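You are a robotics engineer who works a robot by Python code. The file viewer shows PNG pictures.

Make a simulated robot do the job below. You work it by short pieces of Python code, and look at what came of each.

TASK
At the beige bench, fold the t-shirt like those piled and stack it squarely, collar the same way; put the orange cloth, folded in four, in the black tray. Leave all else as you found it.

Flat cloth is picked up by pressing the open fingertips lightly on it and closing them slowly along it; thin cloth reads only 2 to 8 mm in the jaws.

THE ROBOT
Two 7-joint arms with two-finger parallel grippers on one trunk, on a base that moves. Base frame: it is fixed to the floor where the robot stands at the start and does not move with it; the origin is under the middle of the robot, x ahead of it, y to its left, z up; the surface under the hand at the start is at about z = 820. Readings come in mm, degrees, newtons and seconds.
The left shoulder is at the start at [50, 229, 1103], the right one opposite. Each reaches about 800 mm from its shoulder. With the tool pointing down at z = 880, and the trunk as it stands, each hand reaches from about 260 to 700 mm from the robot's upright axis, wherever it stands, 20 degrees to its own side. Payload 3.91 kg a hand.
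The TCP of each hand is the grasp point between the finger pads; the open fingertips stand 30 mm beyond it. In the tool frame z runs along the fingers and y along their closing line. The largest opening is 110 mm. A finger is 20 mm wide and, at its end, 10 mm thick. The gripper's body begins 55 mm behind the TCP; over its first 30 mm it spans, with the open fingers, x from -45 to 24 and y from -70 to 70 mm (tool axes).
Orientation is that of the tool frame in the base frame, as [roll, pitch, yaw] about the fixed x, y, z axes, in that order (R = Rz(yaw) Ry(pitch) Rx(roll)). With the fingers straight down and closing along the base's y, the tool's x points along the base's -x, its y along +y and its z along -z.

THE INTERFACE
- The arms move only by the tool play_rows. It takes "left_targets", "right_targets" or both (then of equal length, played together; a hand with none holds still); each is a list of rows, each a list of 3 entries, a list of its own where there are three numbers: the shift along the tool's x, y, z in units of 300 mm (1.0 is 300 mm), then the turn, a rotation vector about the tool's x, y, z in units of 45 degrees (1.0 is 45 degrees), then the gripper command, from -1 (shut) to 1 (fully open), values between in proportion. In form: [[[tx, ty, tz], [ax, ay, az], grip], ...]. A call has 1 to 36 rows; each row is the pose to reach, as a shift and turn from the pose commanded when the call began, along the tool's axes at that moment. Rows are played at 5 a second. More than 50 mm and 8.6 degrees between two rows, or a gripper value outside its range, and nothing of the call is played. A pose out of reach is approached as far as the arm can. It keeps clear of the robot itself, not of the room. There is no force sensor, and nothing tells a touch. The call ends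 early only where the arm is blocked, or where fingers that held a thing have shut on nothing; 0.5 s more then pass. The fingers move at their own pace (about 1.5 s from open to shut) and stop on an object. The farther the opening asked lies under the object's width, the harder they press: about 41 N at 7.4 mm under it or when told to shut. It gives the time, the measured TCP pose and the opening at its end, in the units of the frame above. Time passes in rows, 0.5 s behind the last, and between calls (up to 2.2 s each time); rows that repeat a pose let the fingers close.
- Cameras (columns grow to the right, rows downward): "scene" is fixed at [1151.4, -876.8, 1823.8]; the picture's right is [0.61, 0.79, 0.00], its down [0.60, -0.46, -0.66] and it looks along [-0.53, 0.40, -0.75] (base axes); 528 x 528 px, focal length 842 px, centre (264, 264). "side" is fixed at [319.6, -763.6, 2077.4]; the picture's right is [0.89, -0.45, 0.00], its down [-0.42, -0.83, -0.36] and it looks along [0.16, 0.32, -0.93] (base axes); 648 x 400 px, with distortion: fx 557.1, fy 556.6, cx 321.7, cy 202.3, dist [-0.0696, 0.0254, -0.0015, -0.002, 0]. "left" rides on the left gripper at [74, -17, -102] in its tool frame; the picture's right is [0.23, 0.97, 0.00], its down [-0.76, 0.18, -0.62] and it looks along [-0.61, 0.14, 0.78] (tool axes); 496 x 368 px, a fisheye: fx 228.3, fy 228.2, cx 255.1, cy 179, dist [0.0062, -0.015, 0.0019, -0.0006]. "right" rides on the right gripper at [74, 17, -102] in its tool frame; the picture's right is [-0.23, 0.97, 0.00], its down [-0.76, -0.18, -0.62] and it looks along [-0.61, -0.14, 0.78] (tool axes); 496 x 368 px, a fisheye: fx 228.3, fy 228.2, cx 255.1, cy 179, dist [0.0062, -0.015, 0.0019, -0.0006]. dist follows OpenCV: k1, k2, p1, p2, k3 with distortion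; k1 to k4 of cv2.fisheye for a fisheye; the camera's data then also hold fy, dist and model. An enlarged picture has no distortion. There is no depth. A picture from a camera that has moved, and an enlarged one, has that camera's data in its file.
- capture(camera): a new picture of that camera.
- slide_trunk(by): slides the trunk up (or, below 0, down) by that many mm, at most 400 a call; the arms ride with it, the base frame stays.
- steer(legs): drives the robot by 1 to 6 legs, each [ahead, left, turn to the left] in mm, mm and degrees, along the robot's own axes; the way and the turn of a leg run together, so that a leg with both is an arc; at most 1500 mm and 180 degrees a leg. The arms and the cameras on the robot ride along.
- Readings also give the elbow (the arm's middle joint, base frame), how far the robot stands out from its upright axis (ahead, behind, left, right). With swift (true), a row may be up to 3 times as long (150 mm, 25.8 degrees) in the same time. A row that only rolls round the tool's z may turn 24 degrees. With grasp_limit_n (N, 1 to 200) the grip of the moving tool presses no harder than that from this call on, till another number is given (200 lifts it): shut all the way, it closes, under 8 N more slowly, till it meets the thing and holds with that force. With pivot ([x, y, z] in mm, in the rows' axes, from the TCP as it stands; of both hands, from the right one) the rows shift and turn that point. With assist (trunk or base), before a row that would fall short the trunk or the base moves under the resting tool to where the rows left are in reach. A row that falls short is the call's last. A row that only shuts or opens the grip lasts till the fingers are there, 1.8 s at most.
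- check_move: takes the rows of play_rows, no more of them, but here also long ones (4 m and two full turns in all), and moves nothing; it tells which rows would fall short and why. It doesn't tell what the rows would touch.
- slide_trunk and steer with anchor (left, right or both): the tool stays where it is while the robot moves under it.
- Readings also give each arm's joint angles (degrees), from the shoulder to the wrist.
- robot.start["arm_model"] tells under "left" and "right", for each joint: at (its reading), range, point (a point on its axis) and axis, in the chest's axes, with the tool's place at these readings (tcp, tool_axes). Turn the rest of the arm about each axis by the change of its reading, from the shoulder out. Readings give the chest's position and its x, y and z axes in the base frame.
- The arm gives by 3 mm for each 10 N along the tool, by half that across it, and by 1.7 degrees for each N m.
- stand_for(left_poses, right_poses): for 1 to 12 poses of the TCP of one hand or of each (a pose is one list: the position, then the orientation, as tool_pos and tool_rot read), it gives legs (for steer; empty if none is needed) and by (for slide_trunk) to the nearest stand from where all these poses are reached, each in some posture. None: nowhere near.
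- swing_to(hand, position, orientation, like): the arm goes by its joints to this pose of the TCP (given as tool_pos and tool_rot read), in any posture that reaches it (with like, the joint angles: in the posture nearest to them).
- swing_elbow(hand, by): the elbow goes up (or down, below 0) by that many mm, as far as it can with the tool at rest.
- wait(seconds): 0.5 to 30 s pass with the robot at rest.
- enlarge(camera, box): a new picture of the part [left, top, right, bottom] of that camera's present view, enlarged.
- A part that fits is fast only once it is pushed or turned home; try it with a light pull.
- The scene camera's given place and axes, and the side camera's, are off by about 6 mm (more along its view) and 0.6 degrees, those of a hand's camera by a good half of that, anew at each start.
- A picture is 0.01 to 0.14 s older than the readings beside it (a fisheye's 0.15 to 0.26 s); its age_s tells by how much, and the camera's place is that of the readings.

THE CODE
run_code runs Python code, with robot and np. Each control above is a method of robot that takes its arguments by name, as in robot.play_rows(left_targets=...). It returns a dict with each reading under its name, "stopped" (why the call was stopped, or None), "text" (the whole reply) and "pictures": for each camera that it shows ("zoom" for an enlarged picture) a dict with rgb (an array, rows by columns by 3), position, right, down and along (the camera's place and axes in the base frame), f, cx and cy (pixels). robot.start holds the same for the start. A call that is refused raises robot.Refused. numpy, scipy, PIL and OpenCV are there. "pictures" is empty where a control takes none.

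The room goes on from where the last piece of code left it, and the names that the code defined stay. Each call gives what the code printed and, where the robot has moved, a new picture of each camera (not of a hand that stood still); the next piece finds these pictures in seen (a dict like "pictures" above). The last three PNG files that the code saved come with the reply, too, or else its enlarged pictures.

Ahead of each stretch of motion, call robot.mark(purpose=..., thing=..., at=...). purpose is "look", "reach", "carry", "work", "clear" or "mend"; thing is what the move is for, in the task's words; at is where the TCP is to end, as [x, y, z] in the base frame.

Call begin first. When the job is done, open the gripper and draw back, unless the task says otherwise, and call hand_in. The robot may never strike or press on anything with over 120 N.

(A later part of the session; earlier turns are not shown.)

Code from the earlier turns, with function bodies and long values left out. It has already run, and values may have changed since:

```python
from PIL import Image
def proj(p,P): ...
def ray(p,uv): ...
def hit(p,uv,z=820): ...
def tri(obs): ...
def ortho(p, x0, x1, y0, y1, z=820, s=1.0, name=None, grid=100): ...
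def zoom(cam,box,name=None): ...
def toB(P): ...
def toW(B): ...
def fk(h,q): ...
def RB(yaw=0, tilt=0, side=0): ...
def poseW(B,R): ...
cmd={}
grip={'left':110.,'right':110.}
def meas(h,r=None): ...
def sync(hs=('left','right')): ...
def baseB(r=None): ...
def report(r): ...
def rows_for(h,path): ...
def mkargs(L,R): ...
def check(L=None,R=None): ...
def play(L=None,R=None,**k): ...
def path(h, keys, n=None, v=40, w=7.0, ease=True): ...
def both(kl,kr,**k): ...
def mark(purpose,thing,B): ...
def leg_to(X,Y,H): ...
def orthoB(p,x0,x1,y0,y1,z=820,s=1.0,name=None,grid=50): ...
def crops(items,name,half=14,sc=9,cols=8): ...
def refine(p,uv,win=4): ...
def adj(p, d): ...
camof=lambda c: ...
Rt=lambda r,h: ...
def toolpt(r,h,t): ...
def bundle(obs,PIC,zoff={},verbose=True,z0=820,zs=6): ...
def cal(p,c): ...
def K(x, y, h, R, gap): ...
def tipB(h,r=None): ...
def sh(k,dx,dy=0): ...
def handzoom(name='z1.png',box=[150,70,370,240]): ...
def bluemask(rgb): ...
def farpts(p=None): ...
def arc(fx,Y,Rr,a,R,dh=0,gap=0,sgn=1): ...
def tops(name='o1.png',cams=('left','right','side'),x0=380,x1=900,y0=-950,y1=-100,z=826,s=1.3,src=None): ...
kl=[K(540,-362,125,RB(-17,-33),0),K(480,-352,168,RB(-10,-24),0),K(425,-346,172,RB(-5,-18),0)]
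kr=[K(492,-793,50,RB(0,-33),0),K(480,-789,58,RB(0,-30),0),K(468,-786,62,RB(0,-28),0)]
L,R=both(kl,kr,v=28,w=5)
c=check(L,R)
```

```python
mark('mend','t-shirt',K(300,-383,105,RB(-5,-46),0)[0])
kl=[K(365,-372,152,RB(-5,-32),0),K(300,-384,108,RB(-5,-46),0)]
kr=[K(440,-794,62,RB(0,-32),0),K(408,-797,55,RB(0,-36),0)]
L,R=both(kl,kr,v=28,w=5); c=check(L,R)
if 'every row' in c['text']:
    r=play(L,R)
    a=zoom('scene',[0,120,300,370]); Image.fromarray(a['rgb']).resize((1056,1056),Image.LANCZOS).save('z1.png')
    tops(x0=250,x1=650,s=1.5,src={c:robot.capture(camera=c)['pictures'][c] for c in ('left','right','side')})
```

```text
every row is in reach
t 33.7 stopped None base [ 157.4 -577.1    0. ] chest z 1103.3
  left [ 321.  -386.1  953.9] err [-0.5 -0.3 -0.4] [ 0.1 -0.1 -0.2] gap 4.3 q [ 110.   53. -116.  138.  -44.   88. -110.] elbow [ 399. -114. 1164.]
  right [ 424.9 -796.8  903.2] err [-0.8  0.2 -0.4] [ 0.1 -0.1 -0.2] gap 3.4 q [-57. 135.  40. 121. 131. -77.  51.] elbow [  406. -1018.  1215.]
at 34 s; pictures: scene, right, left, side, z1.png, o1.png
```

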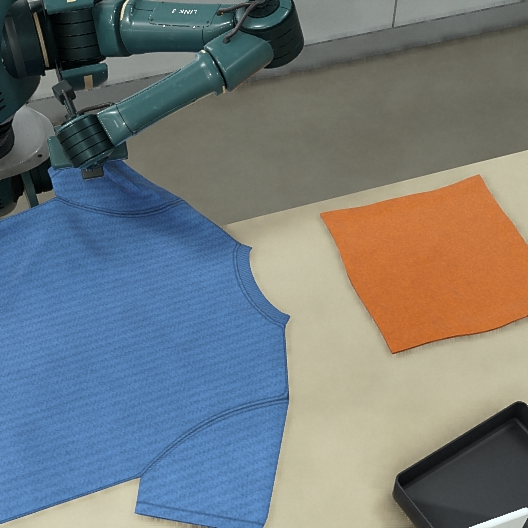

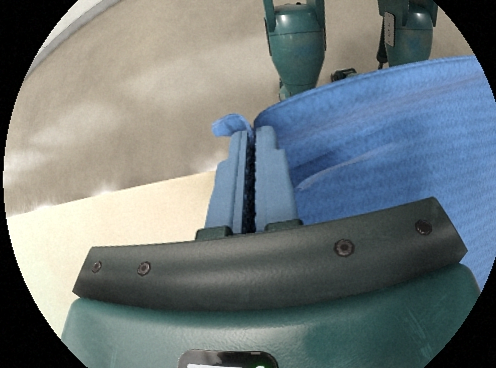

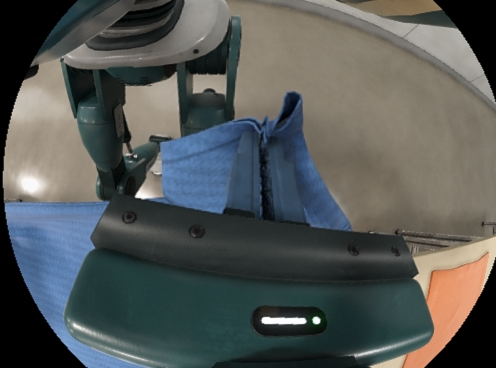

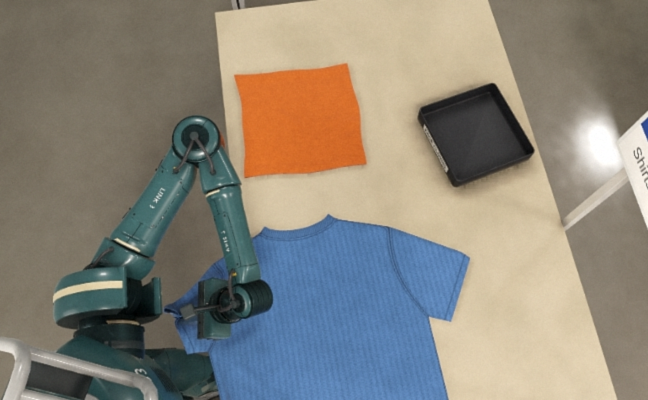

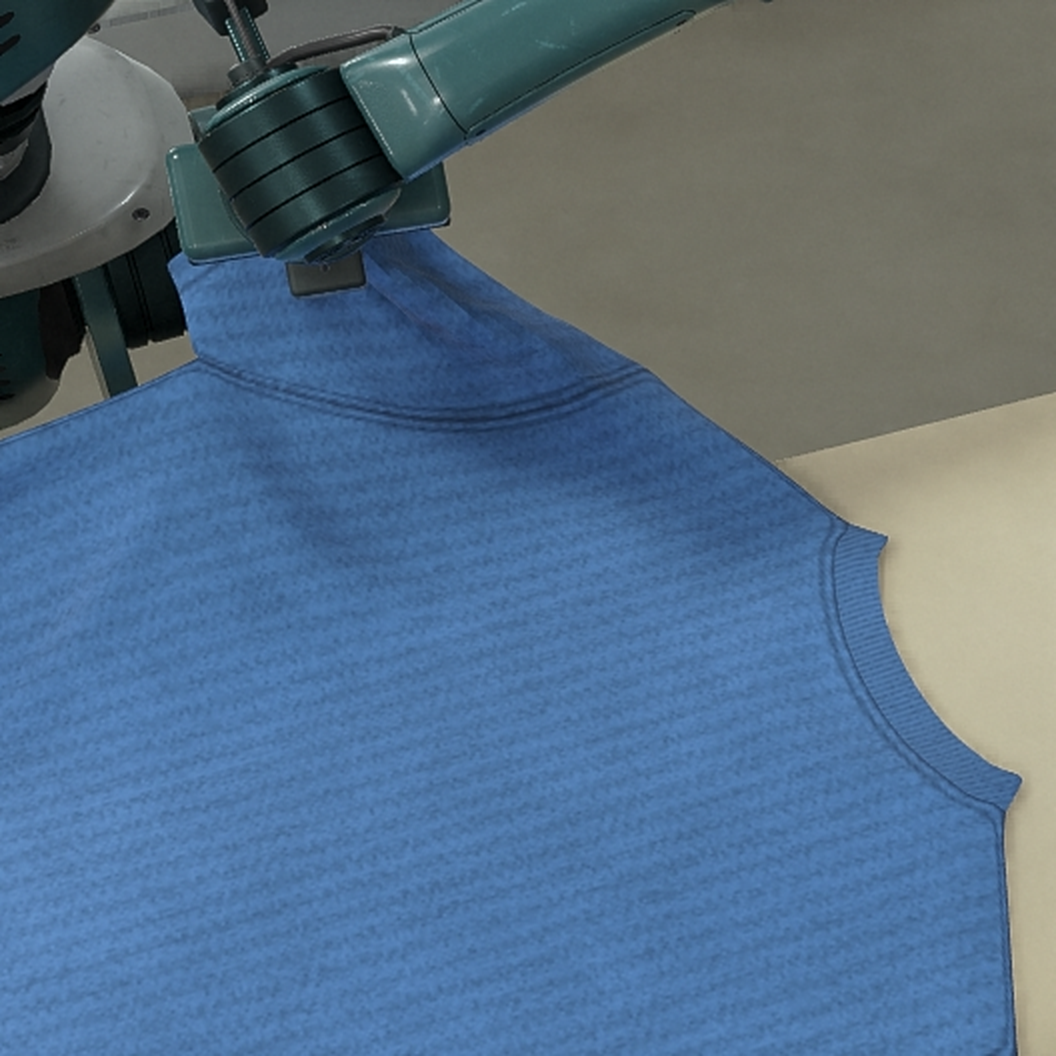

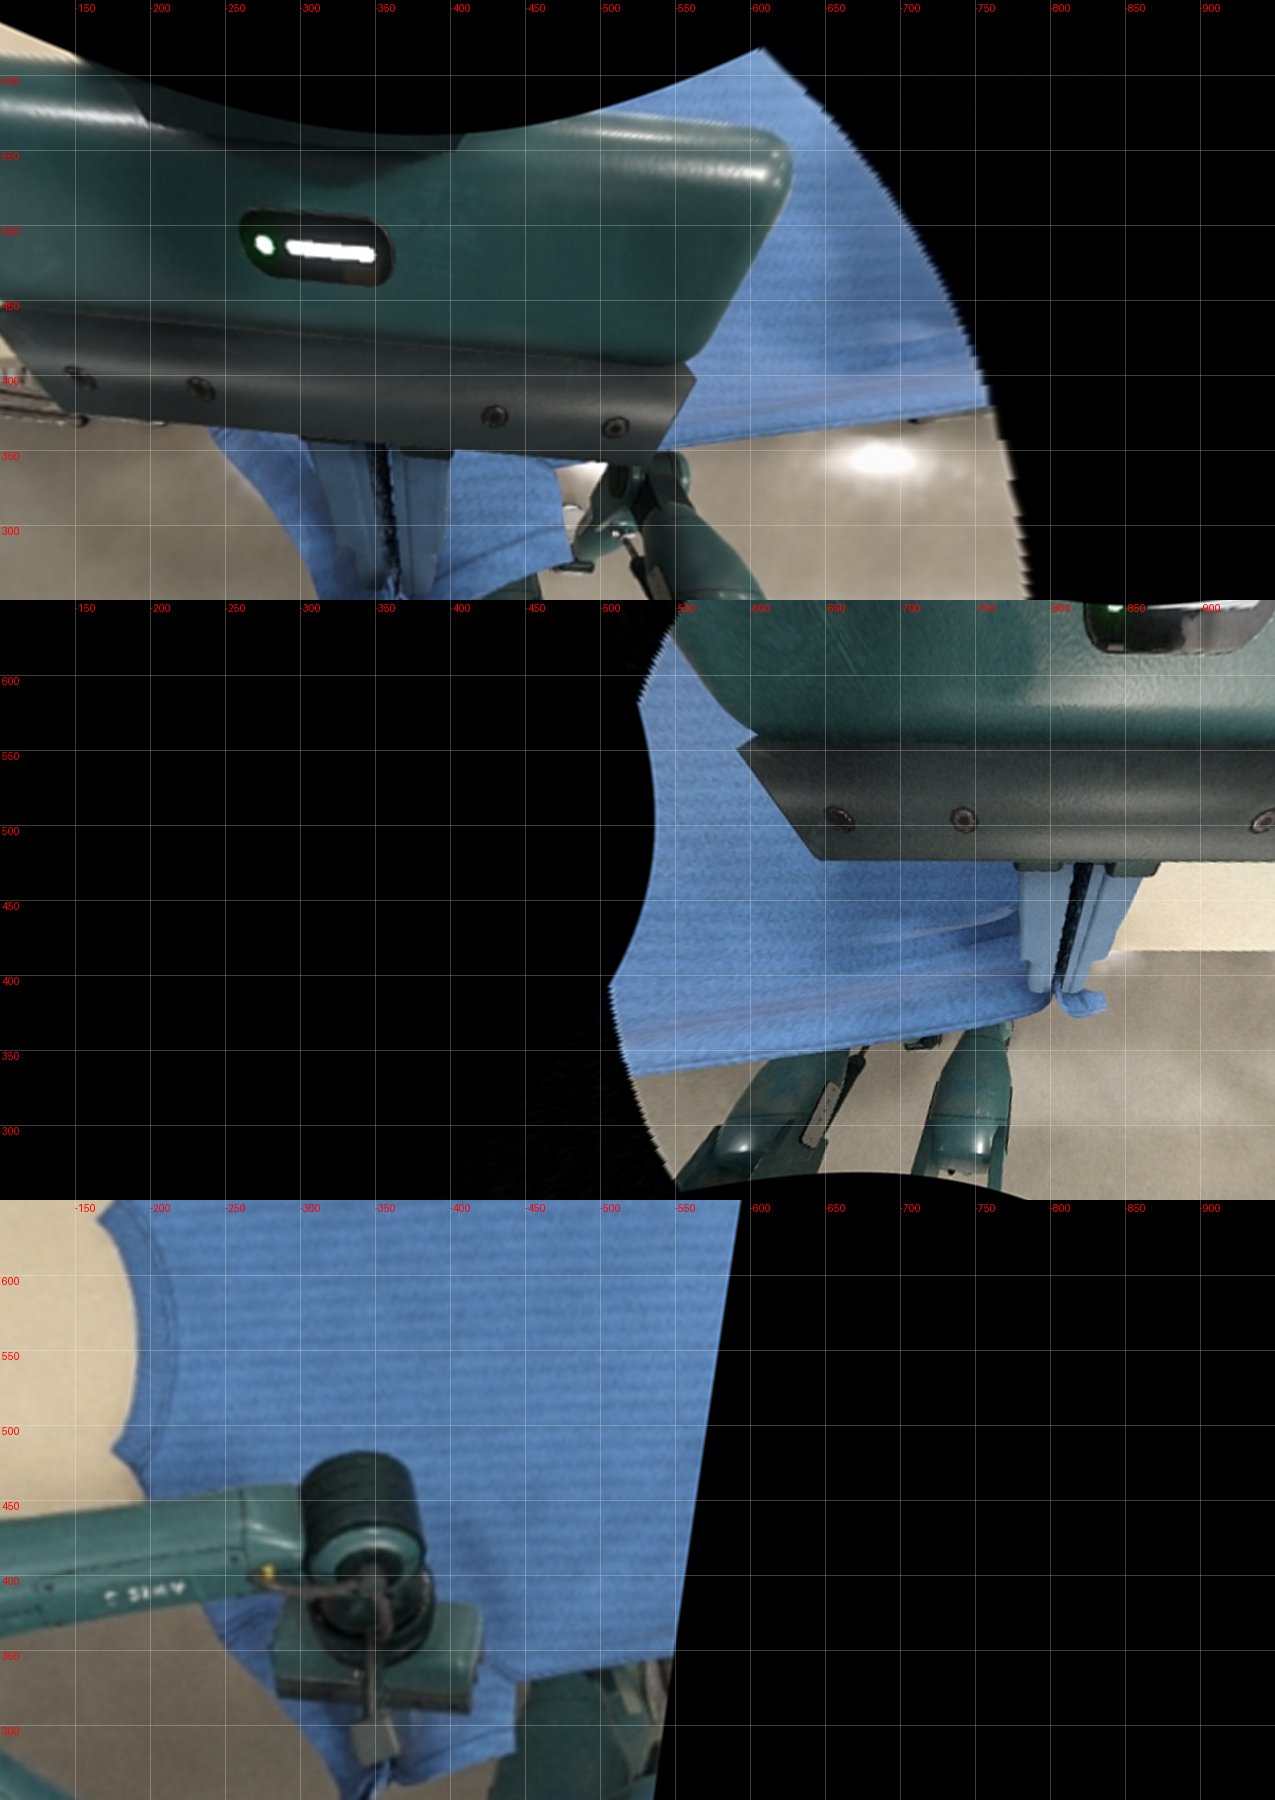

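```python
mark('work','t-shirt',K(590,-376,45,RB(-23,-45),0)[0])
kl=[K(335,-382,72,RB(-7,-48),0),K(400,-380,58,RB(-11,-50),0),K(470,-378,62,RB(-15,-50),0),K(520,-377,62,RB(-18,-48),0)]
kr=[K(416,-797,46,RB(0,-39),0),K(436,-797,42,RB(0,-41),0),K(460,-797,44,RB(0,-41),0),K(476,-797,45,RB(0,-40),0)]
L,R=both(kl,kr,v=24,w=5); c=check(L,R)
def fresh(cams=('left','right','side','scene')): return {c:robot.capture(camera=c)['pictures'][c] for c in cams}
if 'every row' in c['text']:
    r=play(L,R)
    a=zoom('scene',[0,150,300,370]); Image.fromarray(a['rgb']).resize((1056,1056),Image.LANCZOS).save('z1.png')
    tops(x0=350,x1=700,s=1.5,src=fresh())
```

```text
every row is in reach
t 37.1 stopped None base [ 157.4 -577.1    0. ] chest z 1102.6
  left [ 541.  -383.8  908.1] err [-0.2  0.1  0.3] [-0.1 -0.1  0.3] gap 4.3 q [  99.   29. -116.   84.  -53.  110. -146.] elbow [ 486. -217. 1136.]
  right [ 494.6 -796.8  892.7] err [-0.7  0.2 -0.1] [ 0.1  0.2 -0.2] gap 3.4 q [-65. 143.  43. 102. 137. -85.  41.] elbow [ 444. -985. 1197.]
at 38 s; pictures: scene, right, left, side, z1.png, o1.png
```

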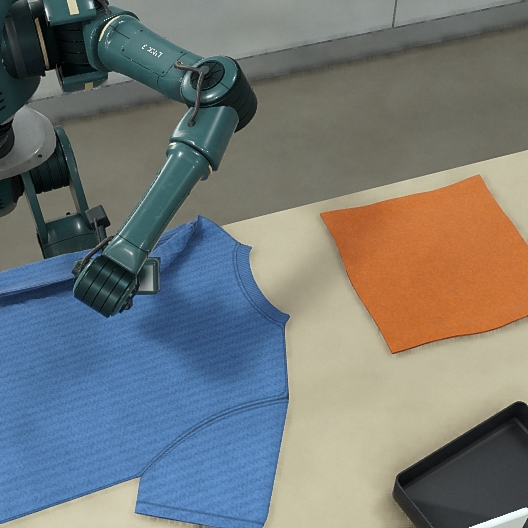

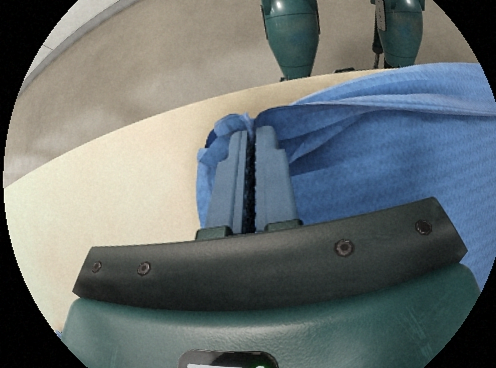

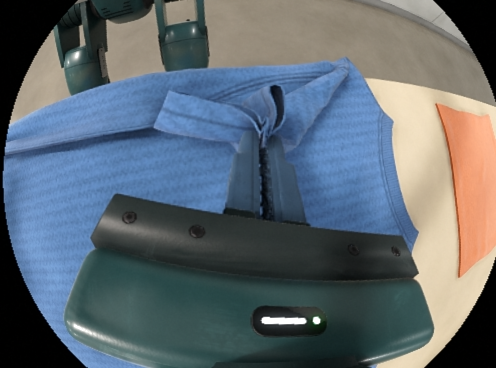

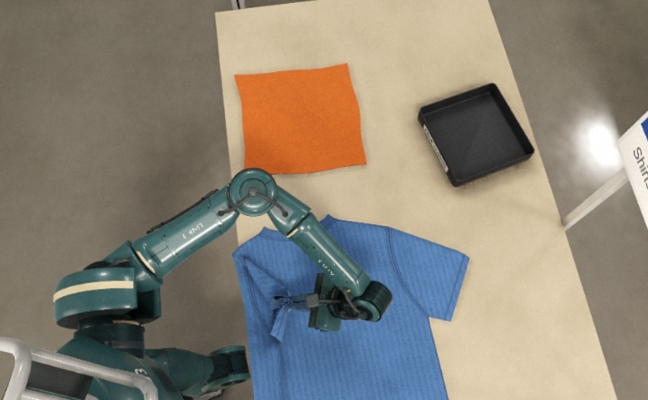

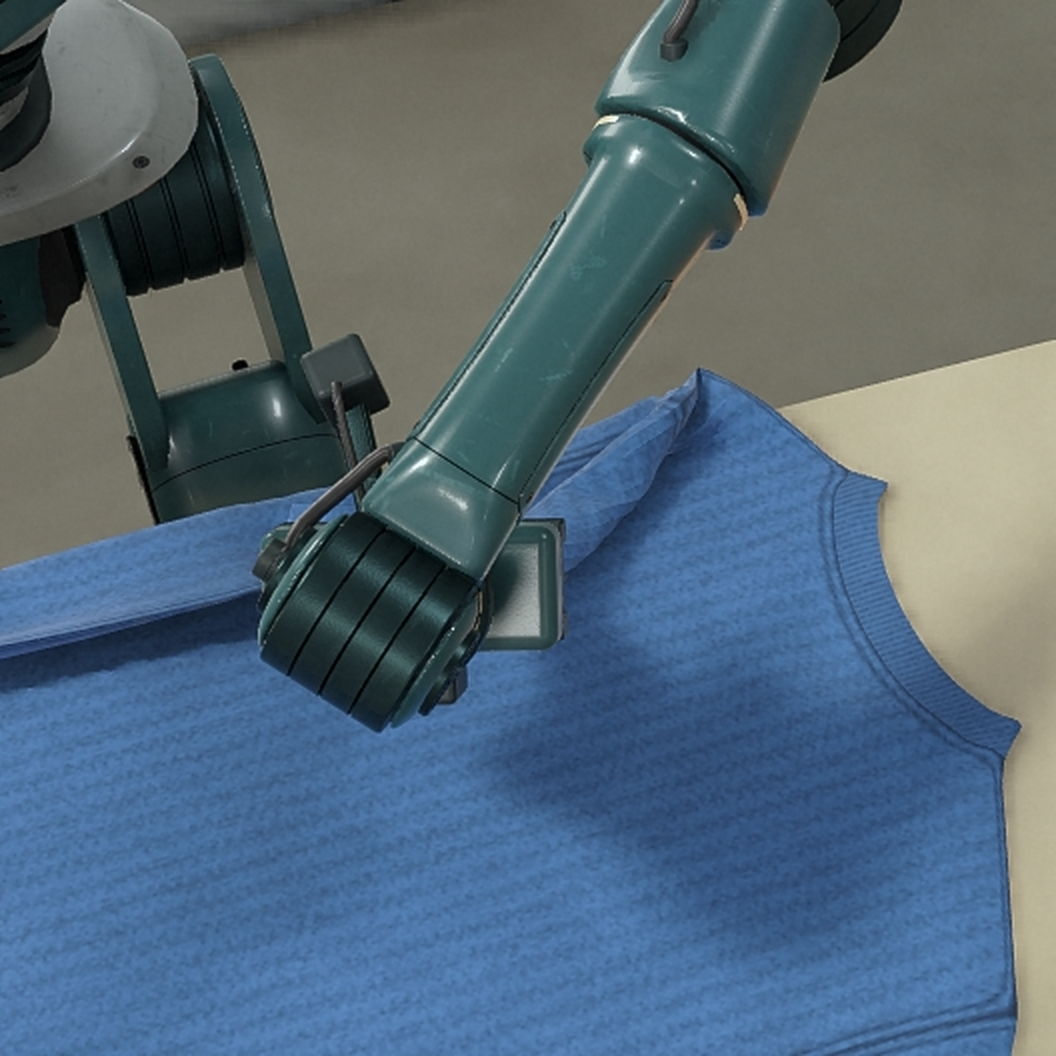

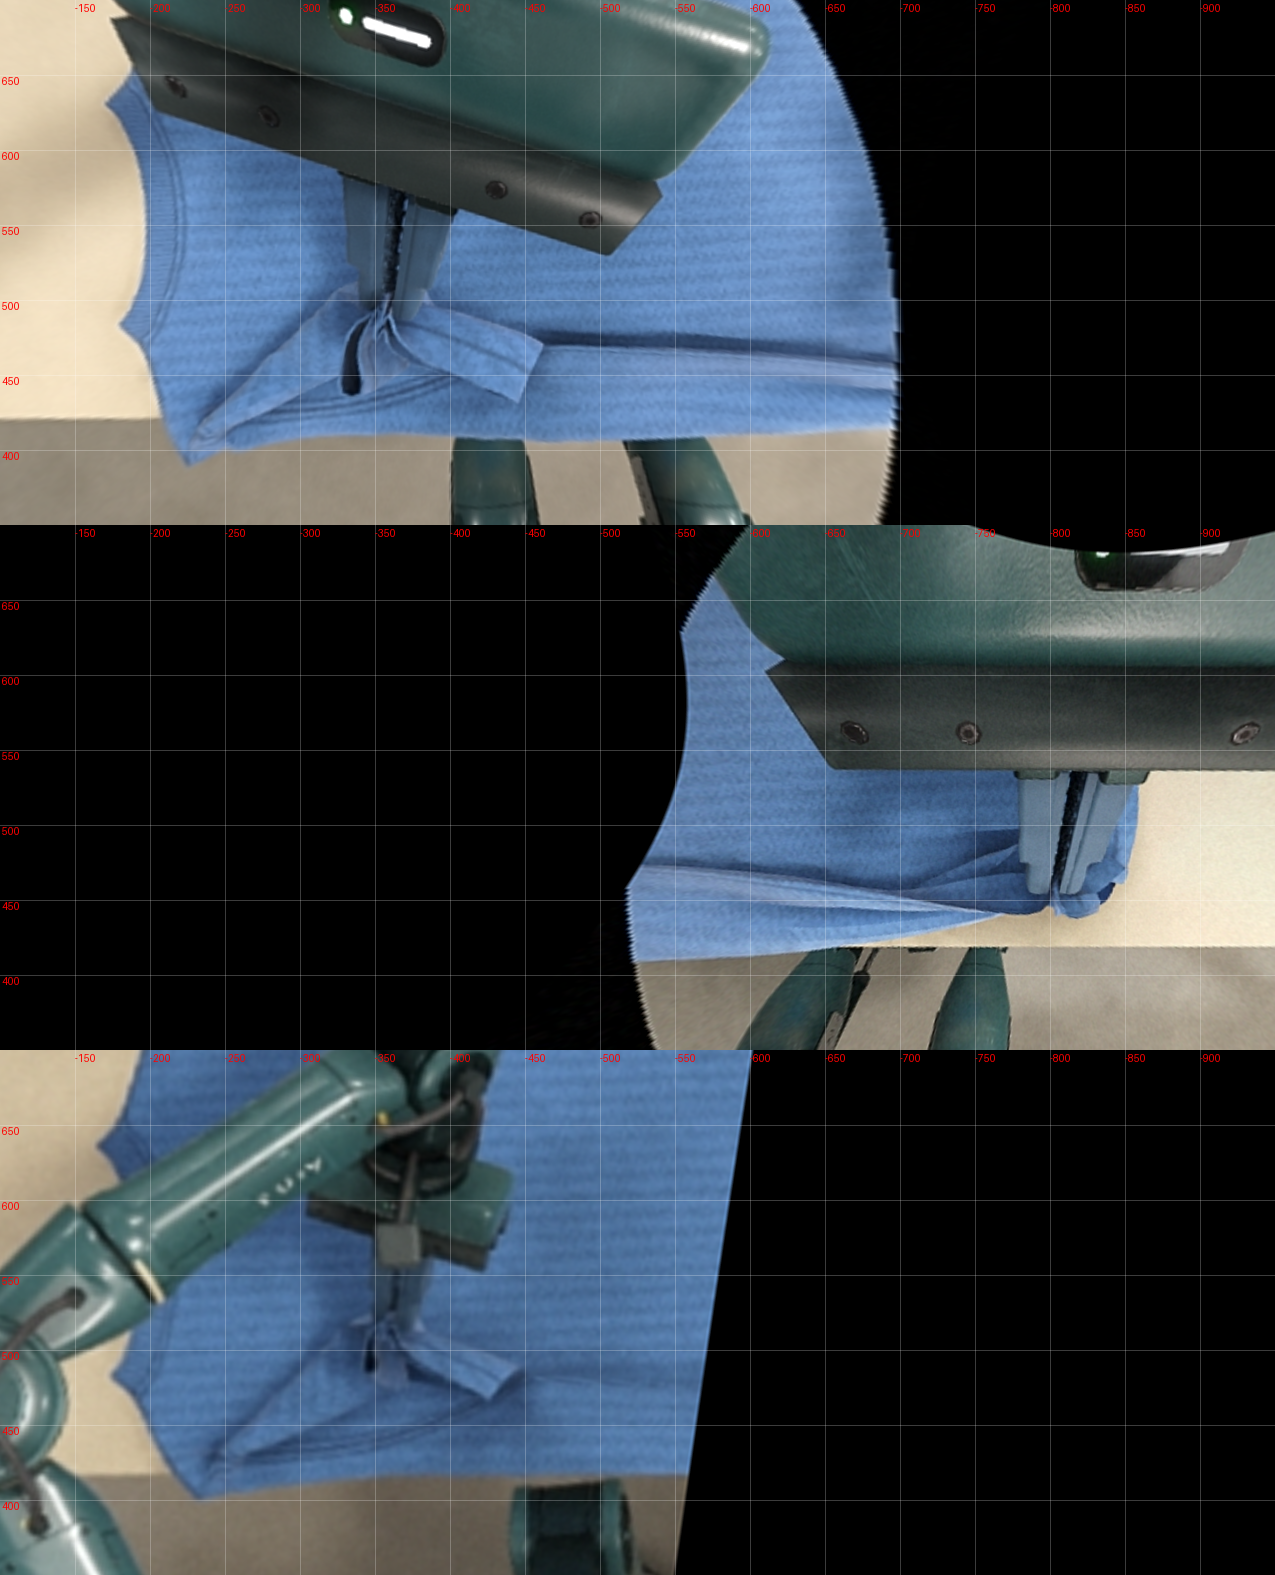

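```python
kl=[K(555,-378,56,RB(-21,-47),0),K(580,-378,42,RB(-23,-46),0)]
kr=[K(490,-797,42,RB(0,-37),0),K(502,-797,34,RB(0,-34),0)]
L,R=both(kl,kr,v=16,w=5); c=check(L,R)
if 'every row' in c['text']:
    r=play(L,R)
    handzoom('z2.png',[120,30,390,260])
    tops(x0=350,x1=700,s=1.5,src=fresh())
```

```text
every row is in reach
t 39.1 stopped None base [ 157.4 -577.1    0. ] chest z 1103.4
  left [ 600.  -386.2  888. ] err [ 0.2  0.2 -0.3] [-0.   0.1 -0. ] gap 4.3 q [  95.   20. -117.   66.  -60.  113. -160.] elbow [ 505. -263. 1120.]
  right [ 518.1 -797.2  882.9] err [-0.6 -0.2 -0. ] [0.2 0.1 0.1] gap 3.4 q [-65. 144.  43. 100. 133. -81.  40.] elbow [ 446. -980. 1198.]
at 41 s; pictures: scene, right, left, side, z2.png, o1.png
```

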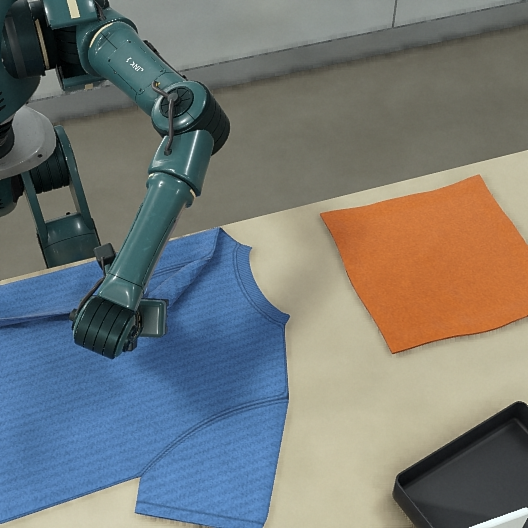

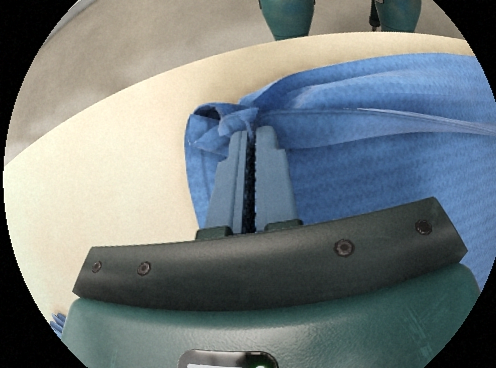

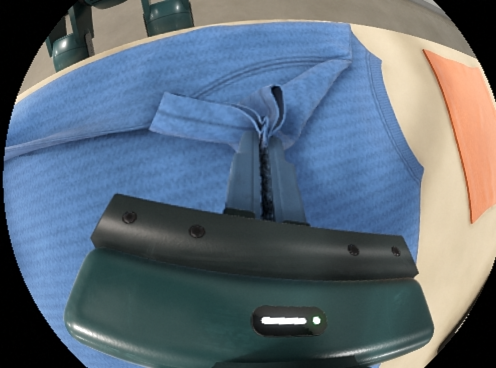

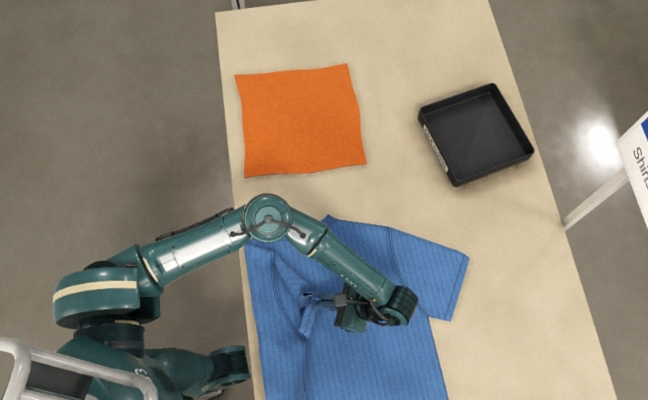

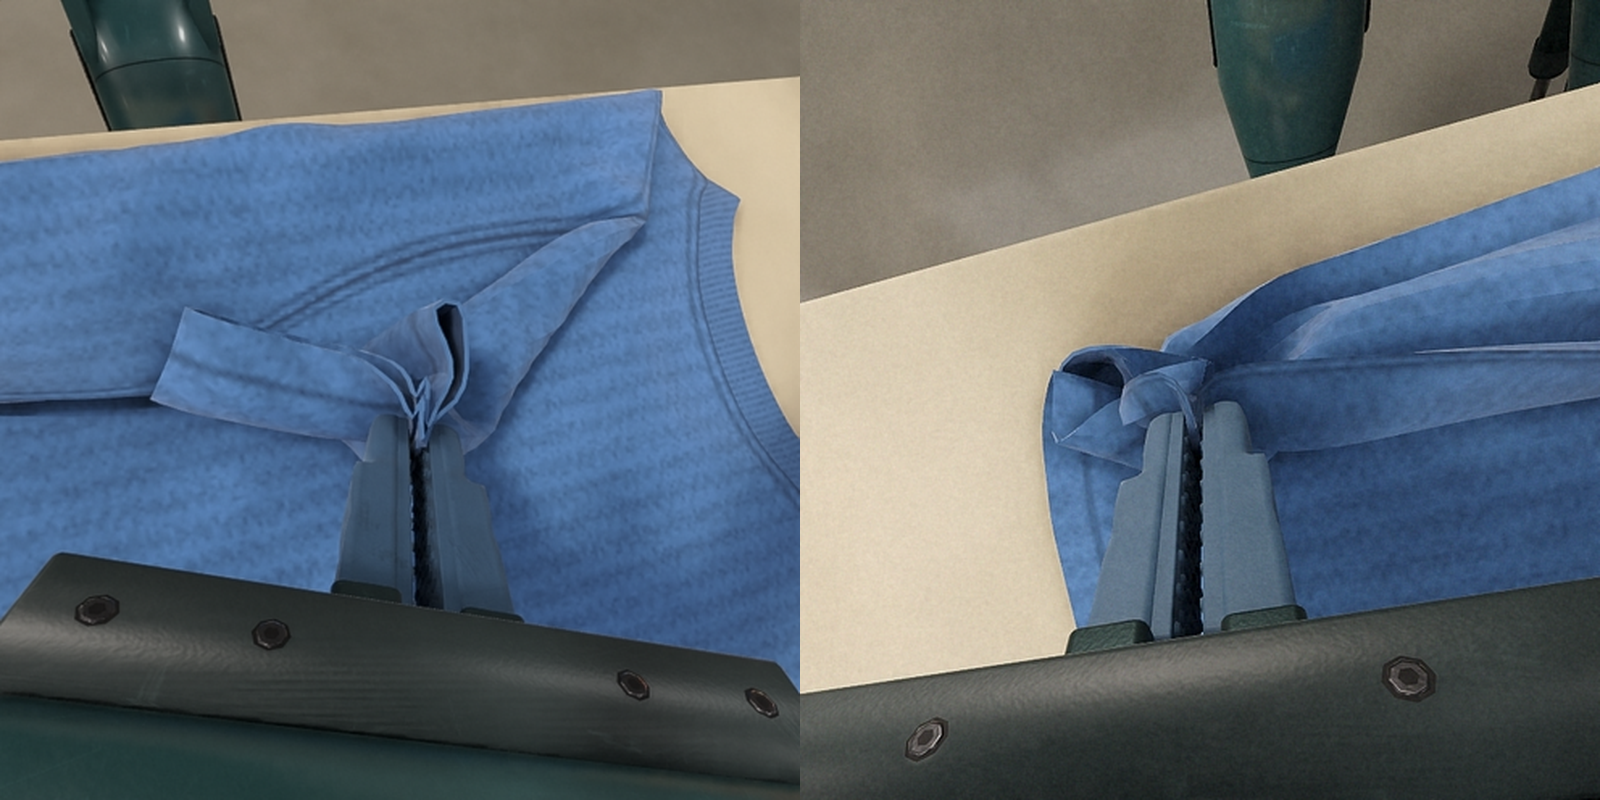

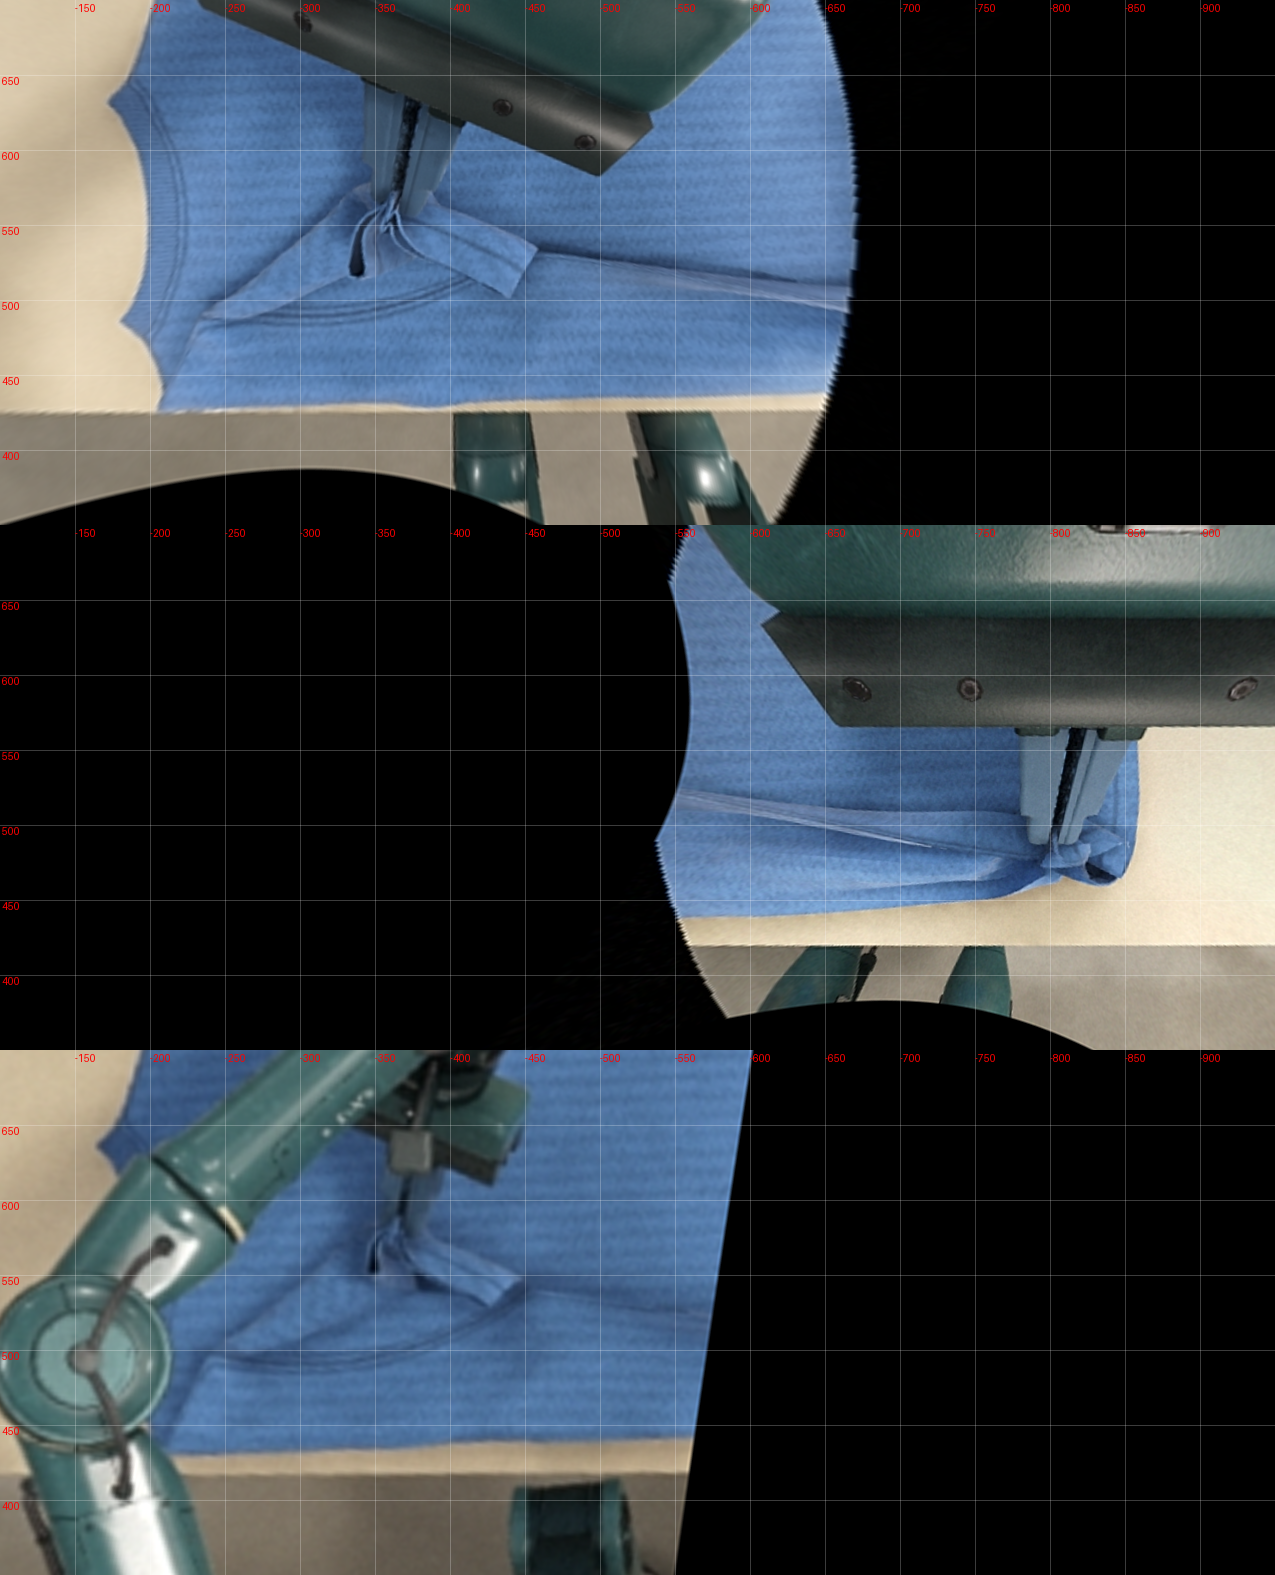

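```python
mark('clear','t-shirt',K(680,-376,130,RB(-25,-10),56)[0])
L=[K(582,-378,40,RB(-23,-46),22),K(586,-378,40,RB(-23,-46),42),K(594,-380,42,RB(-23,-44),56)]
R=[K(503,-797,32,RB(0,-34),22),K(506,-800,32,RB(0,-33),42),K(512,-802,34,RB(0,-31),56)]
sv=dict(cmd),dict(grip)
cmd['left']=L[-1][:2]; cmd['right']=R[-1][:2]; grip.update(left=56,right=56)
L2,R2=both([K(635,-385,65,RB(-24,-33),56),K(690,-380,130,RB(-25,-8),56)],[K(548,-803,60,RB(0,-20),56),K(590,-805,130,RB(0,0),56)],v=28,w=6)
cmd.update(sv[0]); grip.update(sv[1])
c=check(L+L2,R+R2)
if 'every row' in c['text']:
    r=play(L+L2,R+R2)
    tops(x0=380,x1=800,s=1.4,src=fresh())
```

```text
every row is in reach
t 44.8 stopped None base [ 157.4 -577.1    0. ] chest z 1103.2
  left [ 693.9 -381.8  980.6] err [ 0.1 -0.1  0.6] [ 0.3 -0.   0.1] gap 56.3 q [ 108.   29. -109.   72.  -70.   94. -165.] elbow [ 475. -217. 1185.]
  right [ 588.7 -804.4  979.4] err [-1.3  0.6  0.4] [-0.  -0.3 -0.1] gap 55.6 q [-46. 137.  46. 109. 117. -71.  49.] elbow [  385. -1009.  1257.]
at 45 s; pictures: scene, right, left, side, o1.png
```

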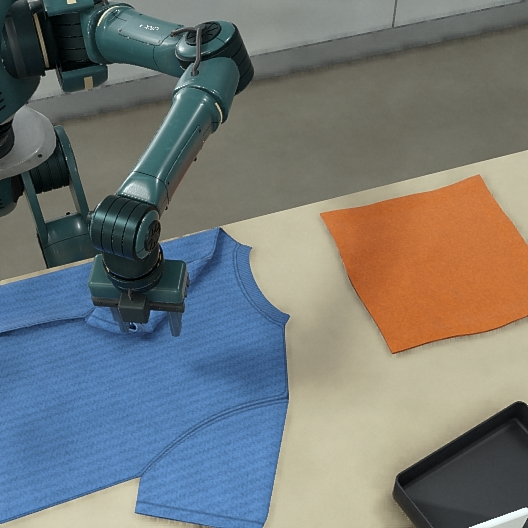

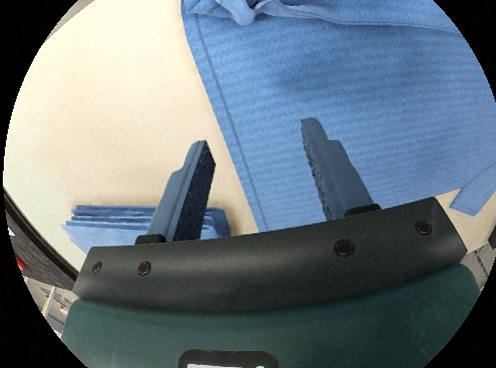

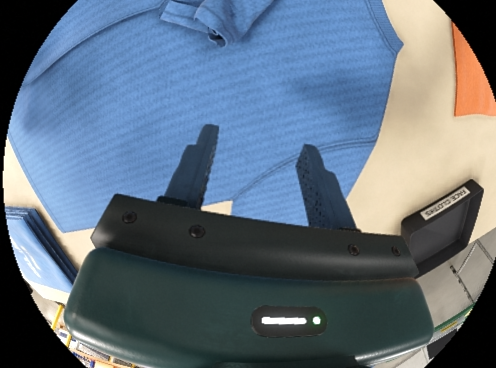

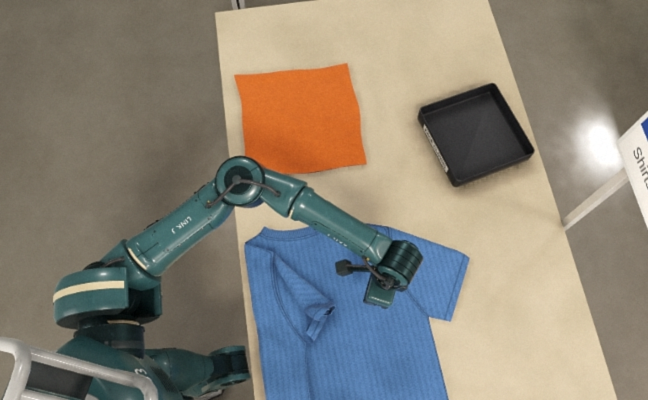

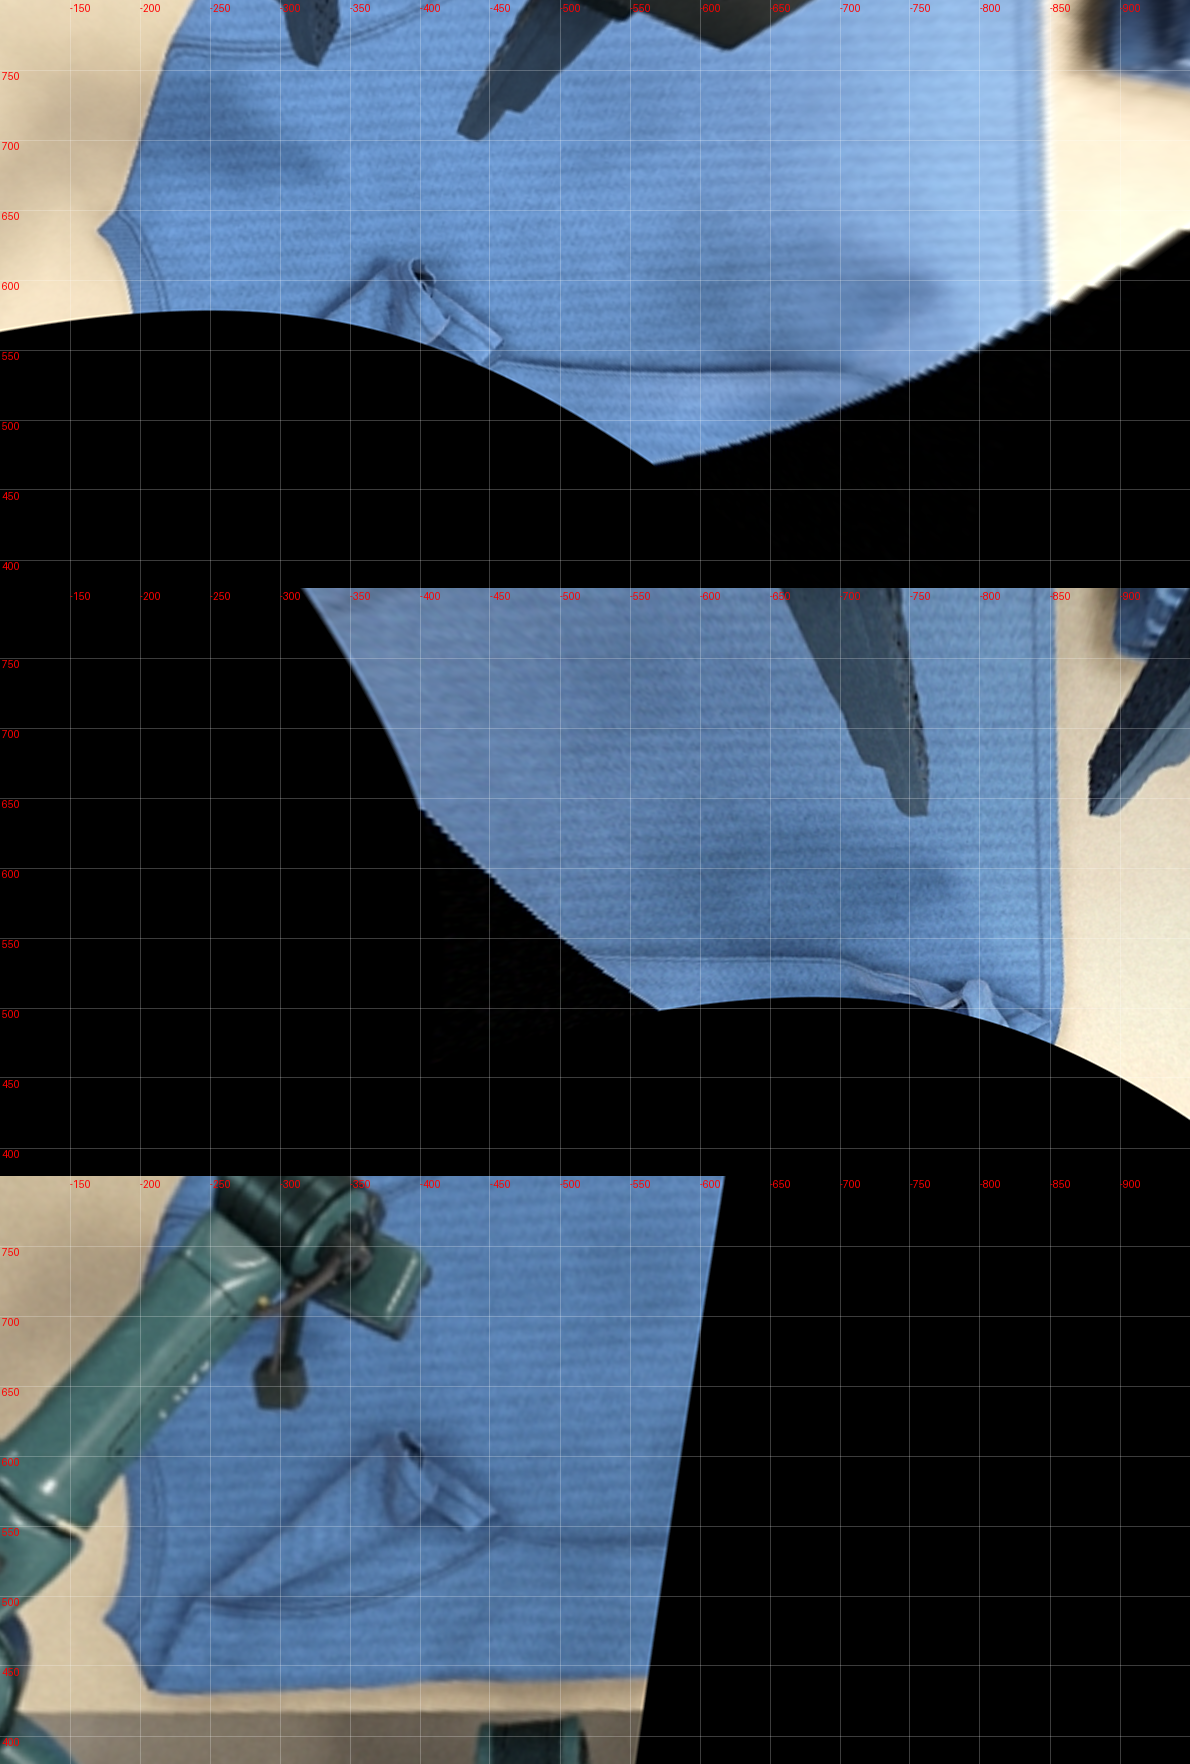

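```python
P4=fresh()
a=zoom('side',[240,225,380,365]); b=zoom('scene',[60,230,260,380]); c=zoom('left',[130,0,300,70]); d=zoom('right',[165,0,335,60])
W=Image.new('RGB',(1700,1500))
W.paste(Image.fromarray(a['rgb']).resize((1000,614),Image.LANCZOS),(0,0)); W.paste(Image.fromarray(b['rgb']).resize((700,700),Image.LANCZOS),(1000,0))
W.paste(Image.fromarray(c['rgb']).resize((800,800),Image.LANCZOS),(0,700)); W.paste(Image.fromarray(d['rgb']).resize((800,800),Image.LANCZOS),(850,700))
W.save('z1.png')
```

```text
at 45 s; pictures: z1.png
```

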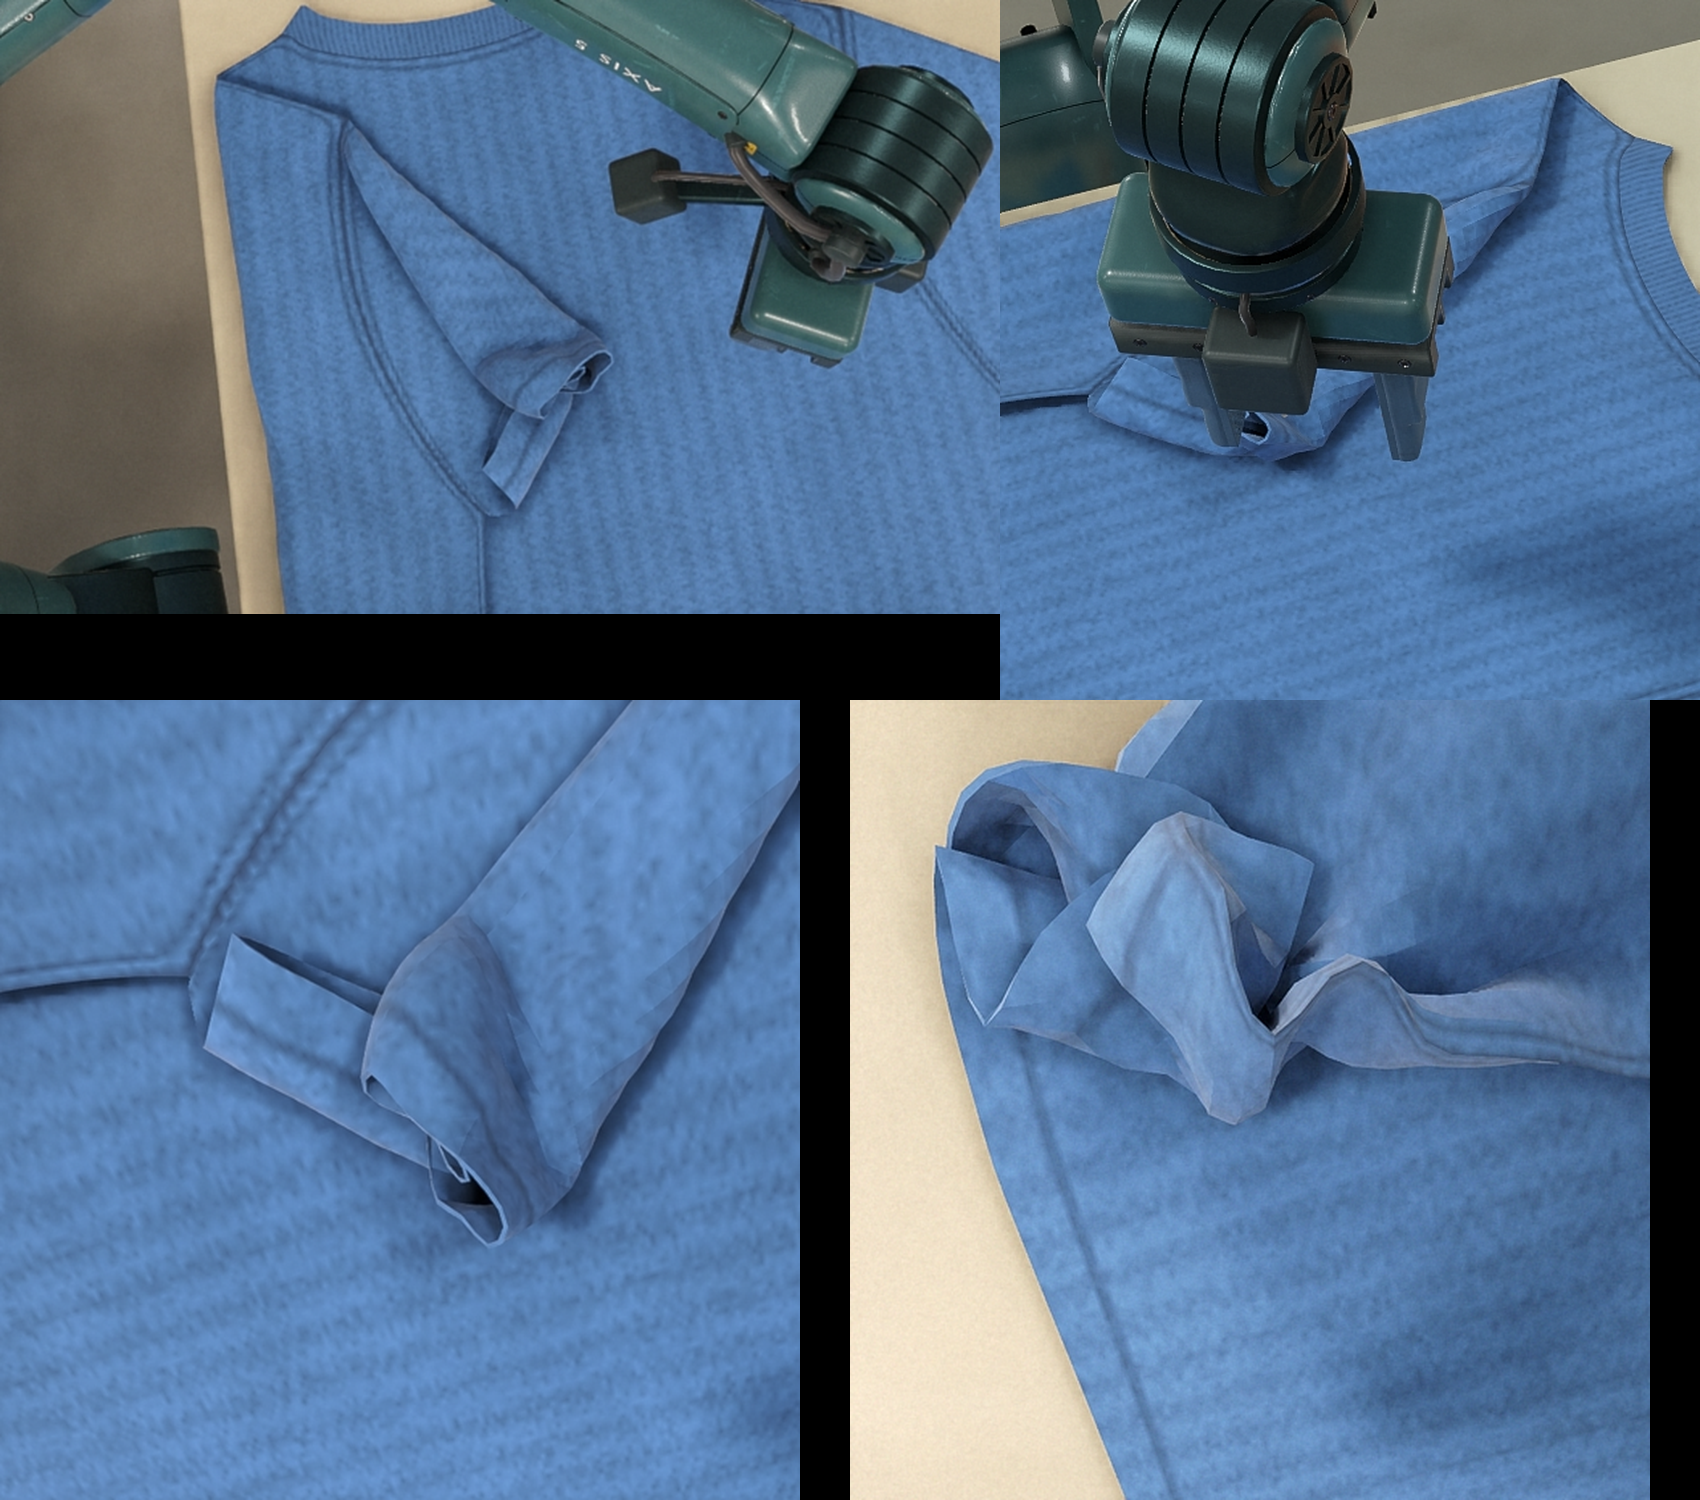

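```python
sa=cal(a,'side'); sb=cal(b,'scene'); sc_=cal(c,'left'); sd=cal(d,'right')
fa=lambda u,v:(u*648/1000,v*398/614); fb=lambda u,v:((u-1000)*528/700,v*528/700); fc=lambda u,v:(u*496/800,(v-700)*496/800); fd=lambda u,v:((u-850)*496/800,(v-700)*496/800)
for n,o in {'cuff top':[(sa,fa(610,355)),(sc_,fc(497,1243))],'tip':[(sa,fa(541,417)),(sc_,fc(367,1082))],'low corner':[(sa,fa(484,467)),(sc_,fc(233,935))],'bend':[(sa,fa(516,506)),(sc_,fc(205,1047)),(sb,fb(1088,408))],'armpit':[(sa,fa(483,514)),(sc_,fc(190,975))],'fb':[(sa,fa(478,368)),(sc_,fc(463,915))]}.items():
    X,e=tri(o); print(n,toB(X),e)
e_=zoom('left',[15,55,70,110]); f_=zoom('right',[0,0,496,368]); g_=zoom('left',[0,0,496,368])
Image.fromarray(f_['rgb']).resize((992,992),Image.LANCZOS).save('z1.png'); Image.fromarray(g_['rgb']).resize((992,992),Image.LANCZOS).save('z2.png')
for uv in [(1235,1120),(1180,815),(1010,765),(1345,958),(988,1022),(1310,862)]: print(uv,[toB(hit(sd,fd(*uv),z)) for z in (832,845,860)])
```

```text
cuff top [ 616.9 -393.   863.1] [np.float64(0.6), np.float64(0.6)]
tip [ 578. -416.  850.] [np.float64(0.1), np.float64(0.1)]
low corner [ 546.6 -436.2  848.2] [np.float64(0.3), np.float64(0.3)]
bend [ 559.7 -456.5  836.7] [np.float64(0.8), np.float64(0.8), np.float64(1.5)]
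armpit [ 543.1 -456.   825.6] [np.float64(0.5), np.float64(0.5)]
fb [ 550.3 -384.3  835.1] [np.float64(0.1), np.float64(0.1)]
(1235, 1120) [array([ 520., -799.,  832.]), array([ 520.2, -798.4,  845. ]), array([ 520.5, -797.8,  860. ])]
(1180, 815) [array([ 472.2, -797.3,  832. ]), array([ 475. , -796.8,  845. ]), array([ 478.3, -796.3,  860. ])]
(1010, 765) [array([ 458.6, -827.3,  832. ]), array([ 462.2, -825.2,  845. ]), array([ 466.3, -822.7,  860. ])]
(1345, 958) [array([ 499.4, -769.1,  832. ]), array([ 500.7, -770.2,  845. ]), array([ 502.2, -771.5,  860. ])]
(988, 1022) [array([ 491.2, -847.8,  832. ]), array([ 493. , -844.6,  845. ]), array([ 495. , -840.9,  860. ])]
(1310, 862) [array([ 484.2, -773.6,  832. ]), array([ 486.3, -774.4,  845. ]), array([ 488.8, -775.4,  860. ])]
at 45 s; pictures: z1.png, z2.png
```

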